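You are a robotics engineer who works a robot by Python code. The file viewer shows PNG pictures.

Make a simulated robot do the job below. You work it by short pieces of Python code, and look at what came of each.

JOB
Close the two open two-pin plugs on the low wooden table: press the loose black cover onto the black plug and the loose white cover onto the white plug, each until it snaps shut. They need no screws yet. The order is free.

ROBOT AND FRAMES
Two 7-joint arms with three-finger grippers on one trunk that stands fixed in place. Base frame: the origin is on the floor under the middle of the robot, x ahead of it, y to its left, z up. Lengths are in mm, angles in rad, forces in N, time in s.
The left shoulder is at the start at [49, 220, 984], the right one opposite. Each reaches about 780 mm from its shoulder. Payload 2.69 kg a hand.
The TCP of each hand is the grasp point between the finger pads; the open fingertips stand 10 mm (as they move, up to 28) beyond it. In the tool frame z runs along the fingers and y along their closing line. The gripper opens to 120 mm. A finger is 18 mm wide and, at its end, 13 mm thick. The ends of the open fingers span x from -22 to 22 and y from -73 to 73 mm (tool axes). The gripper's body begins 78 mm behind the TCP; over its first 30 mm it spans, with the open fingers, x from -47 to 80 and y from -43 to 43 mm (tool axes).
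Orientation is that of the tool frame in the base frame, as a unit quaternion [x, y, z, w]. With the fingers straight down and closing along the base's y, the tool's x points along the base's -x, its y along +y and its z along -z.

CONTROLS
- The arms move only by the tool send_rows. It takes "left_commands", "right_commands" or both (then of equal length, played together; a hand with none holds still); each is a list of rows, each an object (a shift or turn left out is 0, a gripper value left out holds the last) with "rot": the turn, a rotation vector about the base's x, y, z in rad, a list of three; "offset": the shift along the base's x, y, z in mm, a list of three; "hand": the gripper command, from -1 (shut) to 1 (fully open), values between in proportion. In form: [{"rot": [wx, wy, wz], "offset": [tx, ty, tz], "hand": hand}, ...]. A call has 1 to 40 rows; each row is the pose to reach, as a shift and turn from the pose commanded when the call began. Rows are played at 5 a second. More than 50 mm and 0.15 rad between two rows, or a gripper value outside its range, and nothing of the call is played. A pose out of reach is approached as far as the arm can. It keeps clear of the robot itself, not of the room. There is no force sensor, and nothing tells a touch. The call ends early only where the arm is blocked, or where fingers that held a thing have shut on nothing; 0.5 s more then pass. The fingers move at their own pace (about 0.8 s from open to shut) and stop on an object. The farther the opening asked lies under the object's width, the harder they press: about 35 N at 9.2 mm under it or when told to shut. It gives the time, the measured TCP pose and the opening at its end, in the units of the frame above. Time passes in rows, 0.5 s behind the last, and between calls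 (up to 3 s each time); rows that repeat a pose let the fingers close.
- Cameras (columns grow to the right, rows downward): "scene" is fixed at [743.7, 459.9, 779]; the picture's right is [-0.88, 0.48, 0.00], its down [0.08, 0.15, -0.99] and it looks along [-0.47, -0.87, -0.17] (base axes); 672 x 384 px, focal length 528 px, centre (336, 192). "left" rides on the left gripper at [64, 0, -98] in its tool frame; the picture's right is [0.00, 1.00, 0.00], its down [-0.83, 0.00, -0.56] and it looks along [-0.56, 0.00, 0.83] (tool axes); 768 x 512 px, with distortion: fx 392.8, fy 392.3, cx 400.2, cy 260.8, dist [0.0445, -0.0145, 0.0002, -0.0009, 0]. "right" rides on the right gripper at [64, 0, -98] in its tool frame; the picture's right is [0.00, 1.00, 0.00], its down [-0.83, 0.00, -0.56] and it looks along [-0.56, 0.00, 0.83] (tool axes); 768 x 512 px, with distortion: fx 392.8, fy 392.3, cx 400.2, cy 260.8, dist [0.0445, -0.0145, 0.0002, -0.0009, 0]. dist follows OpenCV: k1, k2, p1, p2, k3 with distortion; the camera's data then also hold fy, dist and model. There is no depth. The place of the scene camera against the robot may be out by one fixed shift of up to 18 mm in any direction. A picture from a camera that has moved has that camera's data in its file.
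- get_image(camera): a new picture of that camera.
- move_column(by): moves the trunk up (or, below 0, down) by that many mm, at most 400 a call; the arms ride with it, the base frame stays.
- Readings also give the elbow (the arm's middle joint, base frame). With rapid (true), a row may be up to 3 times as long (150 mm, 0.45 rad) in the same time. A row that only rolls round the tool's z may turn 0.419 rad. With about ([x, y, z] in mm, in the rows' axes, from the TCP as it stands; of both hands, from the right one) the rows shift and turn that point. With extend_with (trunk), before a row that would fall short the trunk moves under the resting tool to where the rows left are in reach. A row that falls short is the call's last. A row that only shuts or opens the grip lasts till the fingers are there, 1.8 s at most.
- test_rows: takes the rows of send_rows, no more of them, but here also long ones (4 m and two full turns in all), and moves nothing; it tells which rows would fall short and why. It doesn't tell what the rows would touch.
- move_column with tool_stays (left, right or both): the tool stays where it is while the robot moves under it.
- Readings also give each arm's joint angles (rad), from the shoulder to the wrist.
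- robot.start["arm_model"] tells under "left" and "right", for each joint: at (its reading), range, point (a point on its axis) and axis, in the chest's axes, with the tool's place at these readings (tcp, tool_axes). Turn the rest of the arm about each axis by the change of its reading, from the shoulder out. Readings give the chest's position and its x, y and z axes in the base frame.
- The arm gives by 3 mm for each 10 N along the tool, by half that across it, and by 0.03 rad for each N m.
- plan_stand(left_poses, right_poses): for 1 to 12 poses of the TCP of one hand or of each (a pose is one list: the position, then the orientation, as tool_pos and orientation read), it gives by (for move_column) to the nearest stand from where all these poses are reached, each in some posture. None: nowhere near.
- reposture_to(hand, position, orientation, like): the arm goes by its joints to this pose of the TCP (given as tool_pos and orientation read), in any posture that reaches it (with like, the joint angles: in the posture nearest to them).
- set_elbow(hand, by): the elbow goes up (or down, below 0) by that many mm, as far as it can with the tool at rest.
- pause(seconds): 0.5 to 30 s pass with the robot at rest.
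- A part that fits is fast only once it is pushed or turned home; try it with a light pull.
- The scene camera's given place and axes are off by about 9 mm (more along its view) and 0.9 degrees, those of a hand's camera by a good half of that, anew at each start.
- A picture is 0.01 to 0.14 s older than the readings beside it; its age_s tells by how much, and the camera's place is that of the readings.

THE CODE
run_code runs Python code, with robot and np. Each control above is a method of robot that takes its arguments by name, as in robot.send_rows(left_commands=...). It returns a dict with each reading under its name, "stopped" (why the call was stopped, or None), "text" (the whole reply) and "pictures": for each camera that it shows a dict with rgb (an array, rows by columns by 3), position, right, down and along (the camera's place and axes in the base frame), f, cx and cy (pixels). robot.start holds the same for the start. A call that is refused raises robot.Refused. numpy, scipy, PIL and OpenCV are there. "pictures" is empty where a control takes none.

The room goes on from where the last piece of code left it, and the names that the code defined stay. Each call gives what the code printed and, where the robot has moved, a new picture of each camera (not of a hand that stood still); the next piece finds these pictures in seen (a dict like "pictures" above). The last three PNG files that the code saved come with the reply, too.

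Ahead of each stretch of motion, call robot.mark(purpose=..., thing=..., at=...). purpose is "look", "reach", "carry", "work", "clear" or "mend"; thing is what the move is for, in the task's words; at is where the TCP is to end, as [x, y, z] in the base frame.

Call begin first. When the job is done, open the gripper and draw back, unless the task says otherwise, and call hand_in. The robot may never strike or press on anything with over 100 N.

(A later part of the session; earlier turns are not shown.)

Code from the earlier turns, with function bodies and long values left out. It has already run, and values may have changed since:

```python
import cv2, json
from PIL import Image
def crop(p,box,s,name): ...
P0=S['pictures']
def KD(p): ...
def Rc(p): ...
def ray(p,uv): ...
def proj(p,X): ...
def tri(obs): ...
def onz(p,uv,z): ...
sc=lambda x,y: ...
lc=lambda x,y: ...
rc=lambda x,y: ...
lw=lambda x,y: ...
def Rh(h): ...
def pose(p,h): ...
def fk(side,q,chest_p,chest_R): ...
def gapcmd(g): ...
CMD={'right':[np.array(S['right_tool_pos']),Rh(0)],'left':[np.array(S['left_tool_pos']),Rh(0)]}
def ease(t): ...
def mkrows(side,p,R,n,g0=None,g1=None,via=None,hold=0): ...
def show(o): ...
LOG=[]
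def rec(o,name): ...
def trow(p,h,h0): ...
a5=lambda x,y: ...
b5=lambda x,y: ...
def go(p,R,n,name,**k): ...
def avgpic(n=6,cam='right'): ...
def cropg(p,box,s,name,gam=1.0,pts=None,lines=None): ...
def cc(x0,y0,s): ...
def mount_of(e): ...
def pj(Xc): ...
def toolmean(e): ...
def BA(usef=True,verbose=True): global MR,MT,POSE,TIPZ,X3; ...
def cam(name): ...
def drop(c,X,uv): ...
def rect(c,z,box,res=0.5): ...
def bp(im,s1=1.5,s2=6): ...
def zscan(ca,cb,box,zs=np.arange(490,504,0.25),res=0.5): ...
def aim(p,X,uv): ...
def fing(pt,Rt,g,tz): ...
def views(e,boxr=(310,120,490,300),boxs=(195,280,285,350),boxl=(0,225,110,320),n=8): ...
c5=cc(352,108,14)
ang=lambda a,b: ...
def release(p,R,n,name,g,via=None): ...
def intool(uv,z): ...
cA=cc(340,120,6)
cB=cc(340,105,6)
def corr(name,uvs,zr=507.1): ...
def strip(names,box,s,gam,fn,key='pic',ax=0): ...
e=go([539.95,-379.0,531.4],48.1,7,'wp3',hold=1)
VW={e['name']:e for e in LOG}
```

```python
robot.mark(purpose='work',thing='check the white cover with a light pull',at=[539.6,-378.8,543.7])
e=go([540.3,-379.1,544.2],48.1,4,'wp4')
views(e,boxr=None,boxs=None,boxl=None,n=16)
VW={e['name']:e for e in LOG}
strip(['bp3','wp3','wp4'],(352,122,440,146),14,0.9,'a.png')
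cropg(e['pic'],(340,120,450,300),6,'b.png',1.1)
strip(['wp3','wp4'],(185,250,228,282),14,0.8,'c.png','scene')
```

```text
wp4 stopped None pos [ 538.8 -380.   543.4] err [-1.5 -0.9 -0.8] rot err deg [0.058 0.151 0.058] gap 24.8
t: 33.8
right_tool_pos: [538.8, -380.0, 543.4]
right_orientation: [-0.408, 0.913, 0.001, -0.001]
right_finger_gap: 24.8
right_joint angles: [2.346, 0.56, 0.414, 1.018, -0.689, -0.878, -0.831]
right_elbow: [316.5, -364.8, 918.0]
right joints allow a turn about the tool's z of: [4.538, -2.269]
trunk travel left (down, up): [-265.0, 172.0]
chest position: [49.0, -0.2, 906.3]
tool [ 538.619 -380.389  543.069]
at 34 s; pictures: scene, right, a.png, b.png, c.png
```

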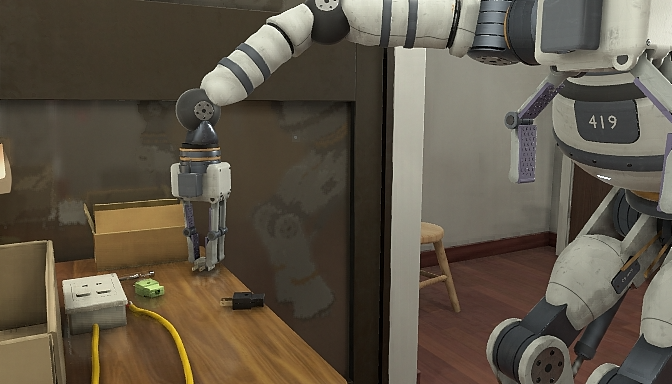

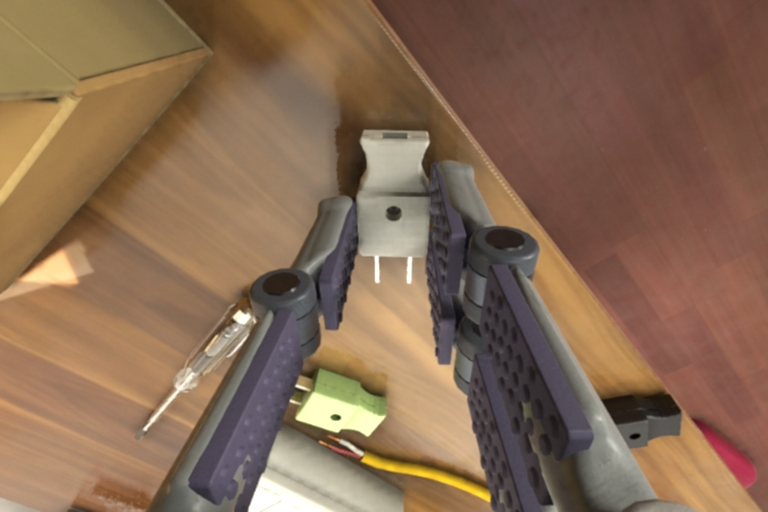

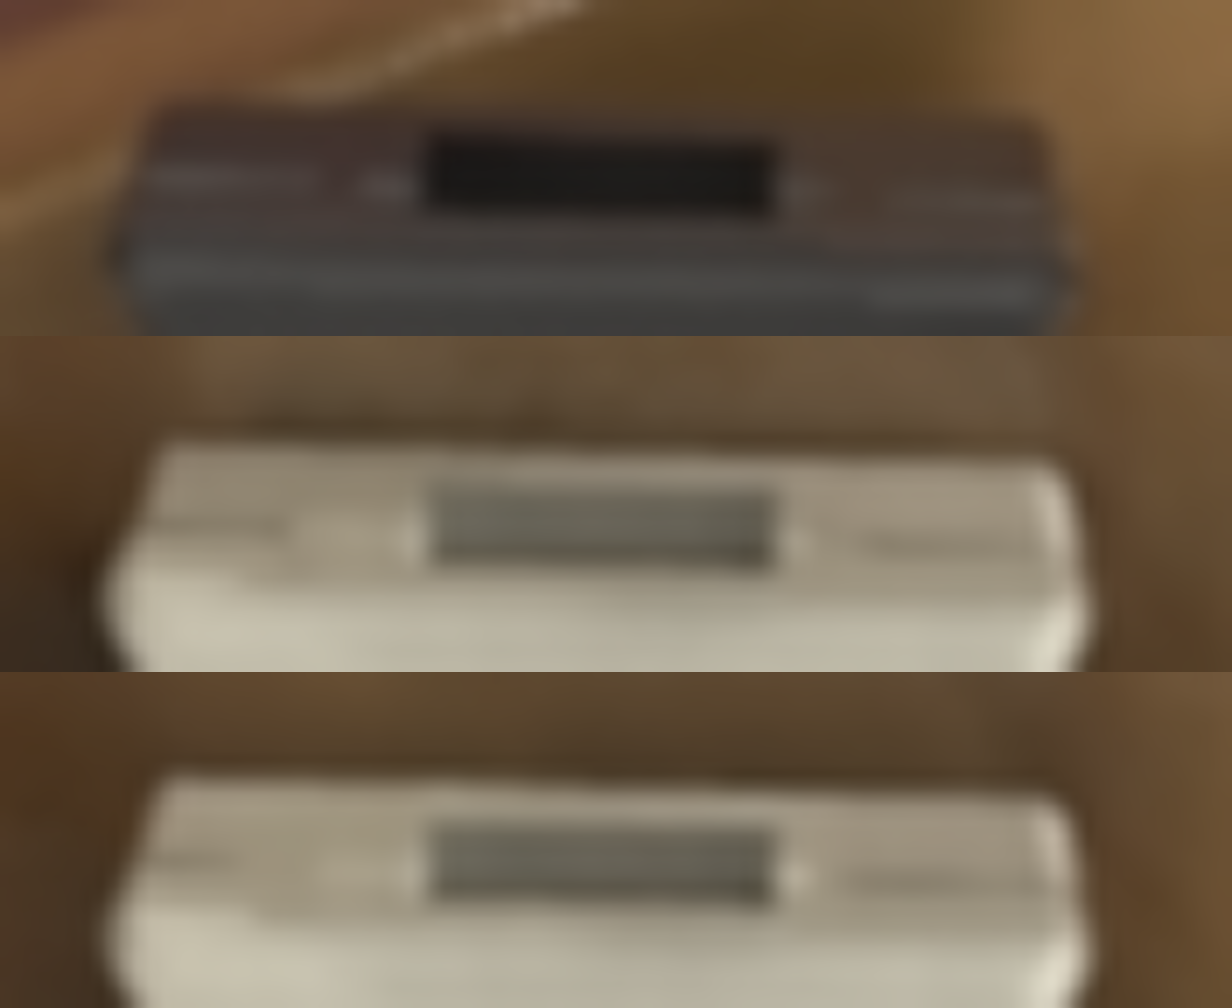

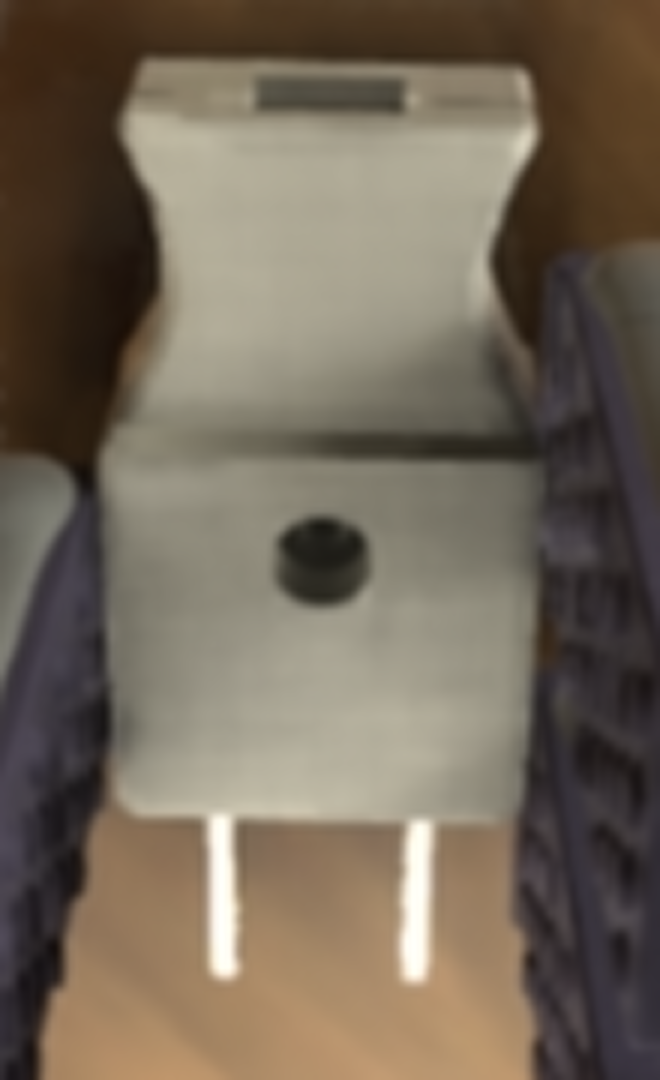

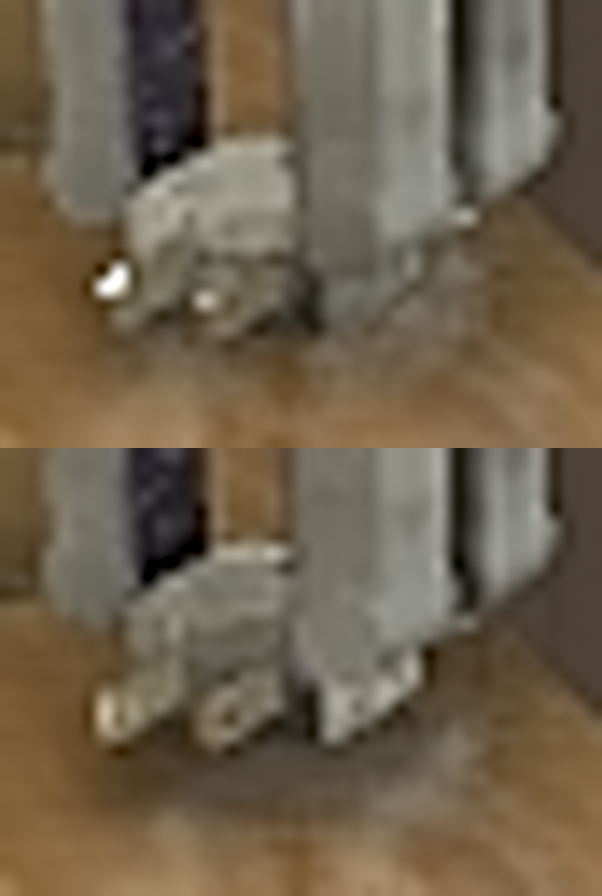

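```python
robot.mark(purpose='carry',thing='set the closed white plug down',at=[539.5,-379,537.8])
e=go([540.3,-379.1,538.3],48.1,3,'wp5')
tgt=[490,-335,645]
rows=mkrows('right',tgt,Rh(48.1),8,g1=44,via=[[540.3,-379.1,595],[535,-372,625]])
for rw in rows[3:]: rw['hand']=1.0
rows=[{'hand':gapcmd(44)}]+rows
t=robot.test_rows(right_commands=rows)['text']; print(t)
if 'every row is in reach' in t:
    robot.mark(purpose='clear',thing='the closed white plug',at=tgt)
    o=robot.send_rows(right_commands=rows); CMD['right']=[np.array(tgt,float),Rh(48.1)]; e=rec(o,'end'); show(o)
    views(e,boxr=None,boxs=(170,240,290,330),boxl=None,n=12)
```

```text
wp5 stopped None pos [ 539.7 -379.7  538.8] err [-0.6 -0.6  0.5] rot err deg [0.105 0.047 0.058] gap 24.8
t: 34.7
right_tool_pos: [539.7, -379.7, 538.8]
right_orientation: [-0.408, 0.913, 0.001, 0.0]
right_finger_gap: 24.8
right_joint angles: [2.327, 0.555, 0.419, 1.002, -0.686, -0.873, -0.834]
right_elbow: [318.4, -362.7, 913.4]
right joints allow a turn about the tool's z of: [4.538, -2.269]
trunk travel left (down, up): [-265.0, 172.0]
chest position: [48.8, -0.1, 906.4]
every row is in reach
t: 37.3
left_tool_pos: [398.6, 219.5, 718.9]
left_orientation: [0.001, 1.0, 0.0, -0.002]
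left_finger_gap: 119.9
left_joint angles: [2.817, 0.853, 0.904, 2.061, 1.897, 1.272, -2.128]
left_elbow: [240.8, 426.5, 1009.6]
right_tool_pos: [489.2, -334.4, 644.4]
right_orientation: [-0.408, 0.913, -0.001, 0.002]
right_finger_gap: 120.0
right_joint angles: [2.815, 0.595, 0.276, 1.555, -0.808, -0.857, -0.55]
right_elbow: [275.8, -375.3, 1026.0]
right joints allow a turn about the tool's z of: [4.712, -2.618]
trunk travel left (down, up): [-265.0, 172.0]
chest position: [49.0, -0.2, 906.0]
chest axes: [[0.8387, 0.0, -0.5445], [0.0, 1.0, 0.0], [0.5445, 0.0, 0.8387]]
tool [ 489.065 -334.355  644.019]
at 37 s; pictures: scene, right, b.png
```

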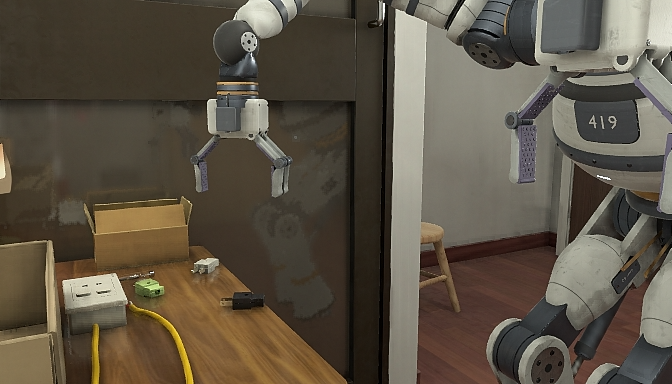

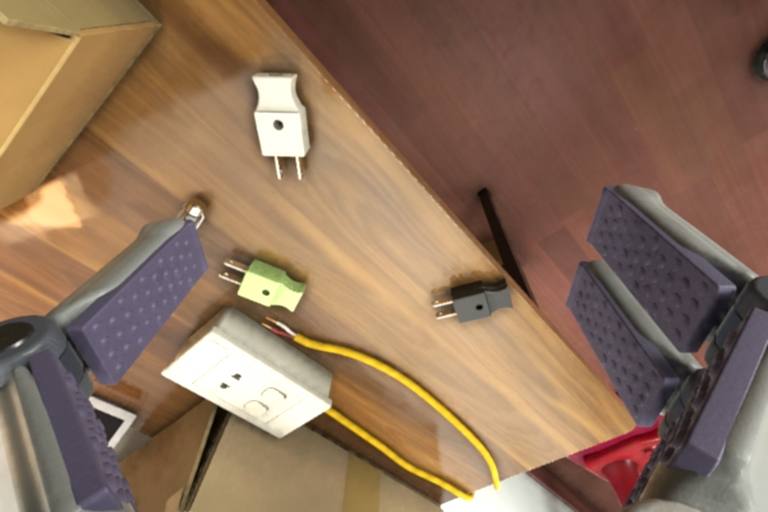

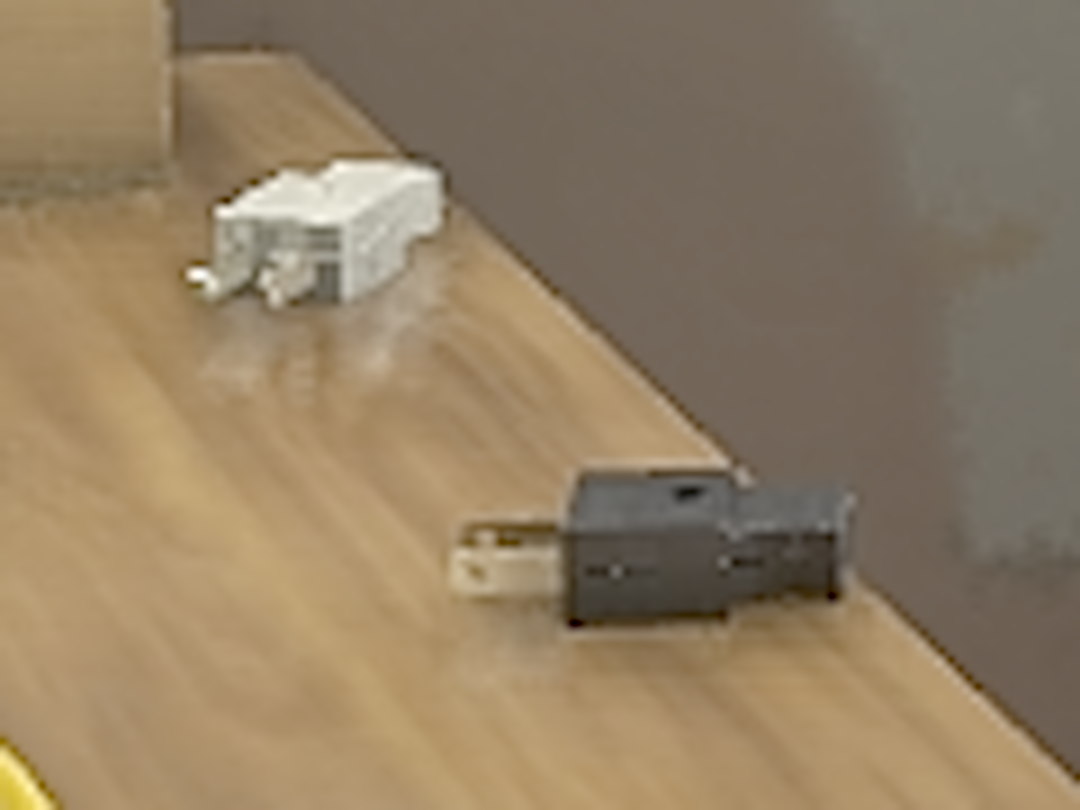

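```python
rE=e['pic'];CE=cam('end')
out=[]
for b,gm in [((240,65,330,185),1.3),((425,245,515,365),0.55),((217,225,307,345),1.0)]:
    f=cv2.resize(rE['f32'][b[1]:b[3],b[0]:b[2]],None,fx=5,fy=5,interpolation=cv2.INTER_CUBIC); out.append((np.clip(f/255,0,1)**gm*255).astype(np.uint8))
Image.fromarray(np.hstack(out)).save('a.png')
print('white top',tri([(CE,(277.8,125)),(cam('wp5'),(393.3,213.2))]))
print('black top',tri([(cam('wg0'),cc(275,415,8)(447,453)),(cam('bp5'),cc(330,90,6)(302,540))]))
print('green top',X3['g_hole'])
a=P0['scene']['rgb'].astype(np.float32);b=e['scene']['f32']
cropg(dict(rgb=e['scene']['rgb'],f32=np.dstack([a.mean(2),b.mean(2),b.mean(2)])),(0,130,360,384),3,'b.png',0.8)
```

```text
white top (array([ 537.195, -382.339,  511.8  ]), [array([ 0.2, -0.3]), array([-0.3,  0.4])])
black top (array([ 527.692, -199.025,  515.129]), [array([0.5, 0.3]), array([-0. , -0.8])])
green top [ 637.433 -312.883  515.291]
at 37 s; pictures: a.png, b.png
```

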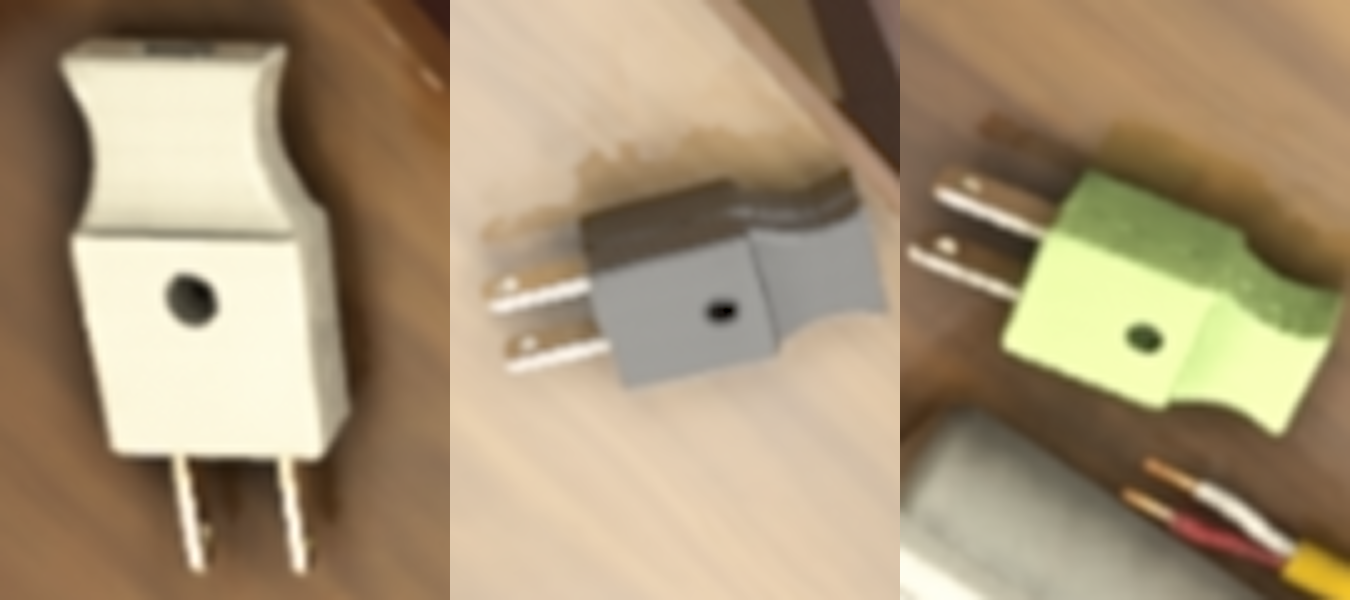

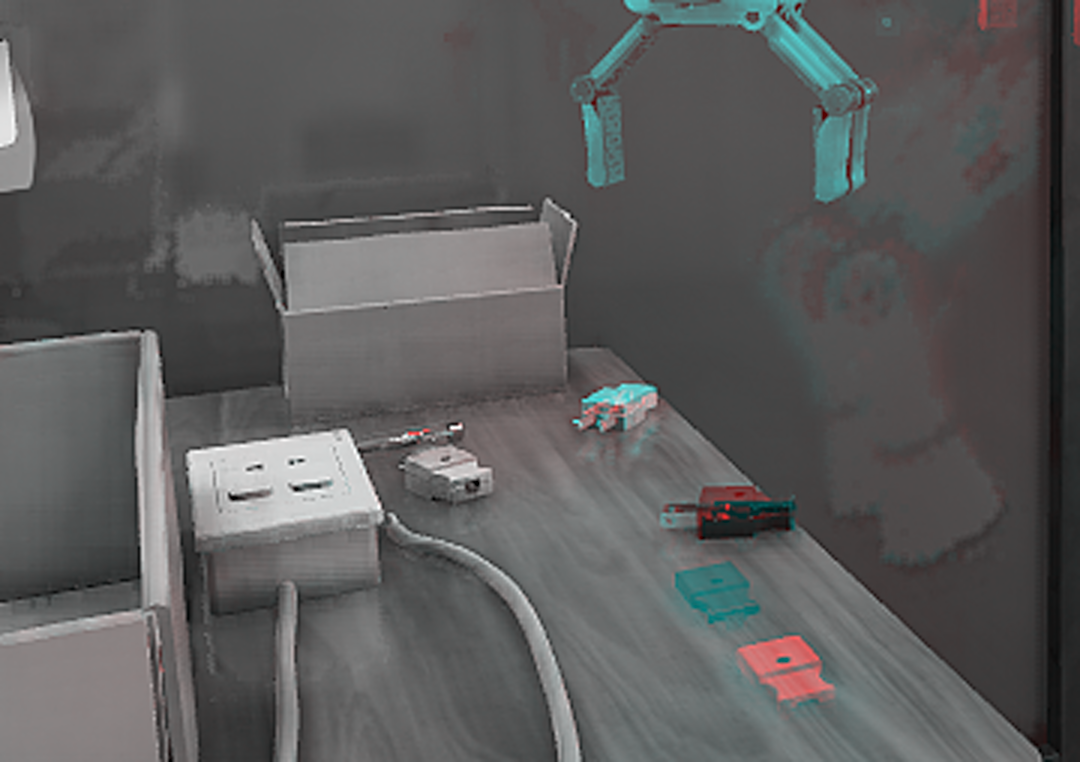

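Request:
hand_in()

```text
Handed in.
```

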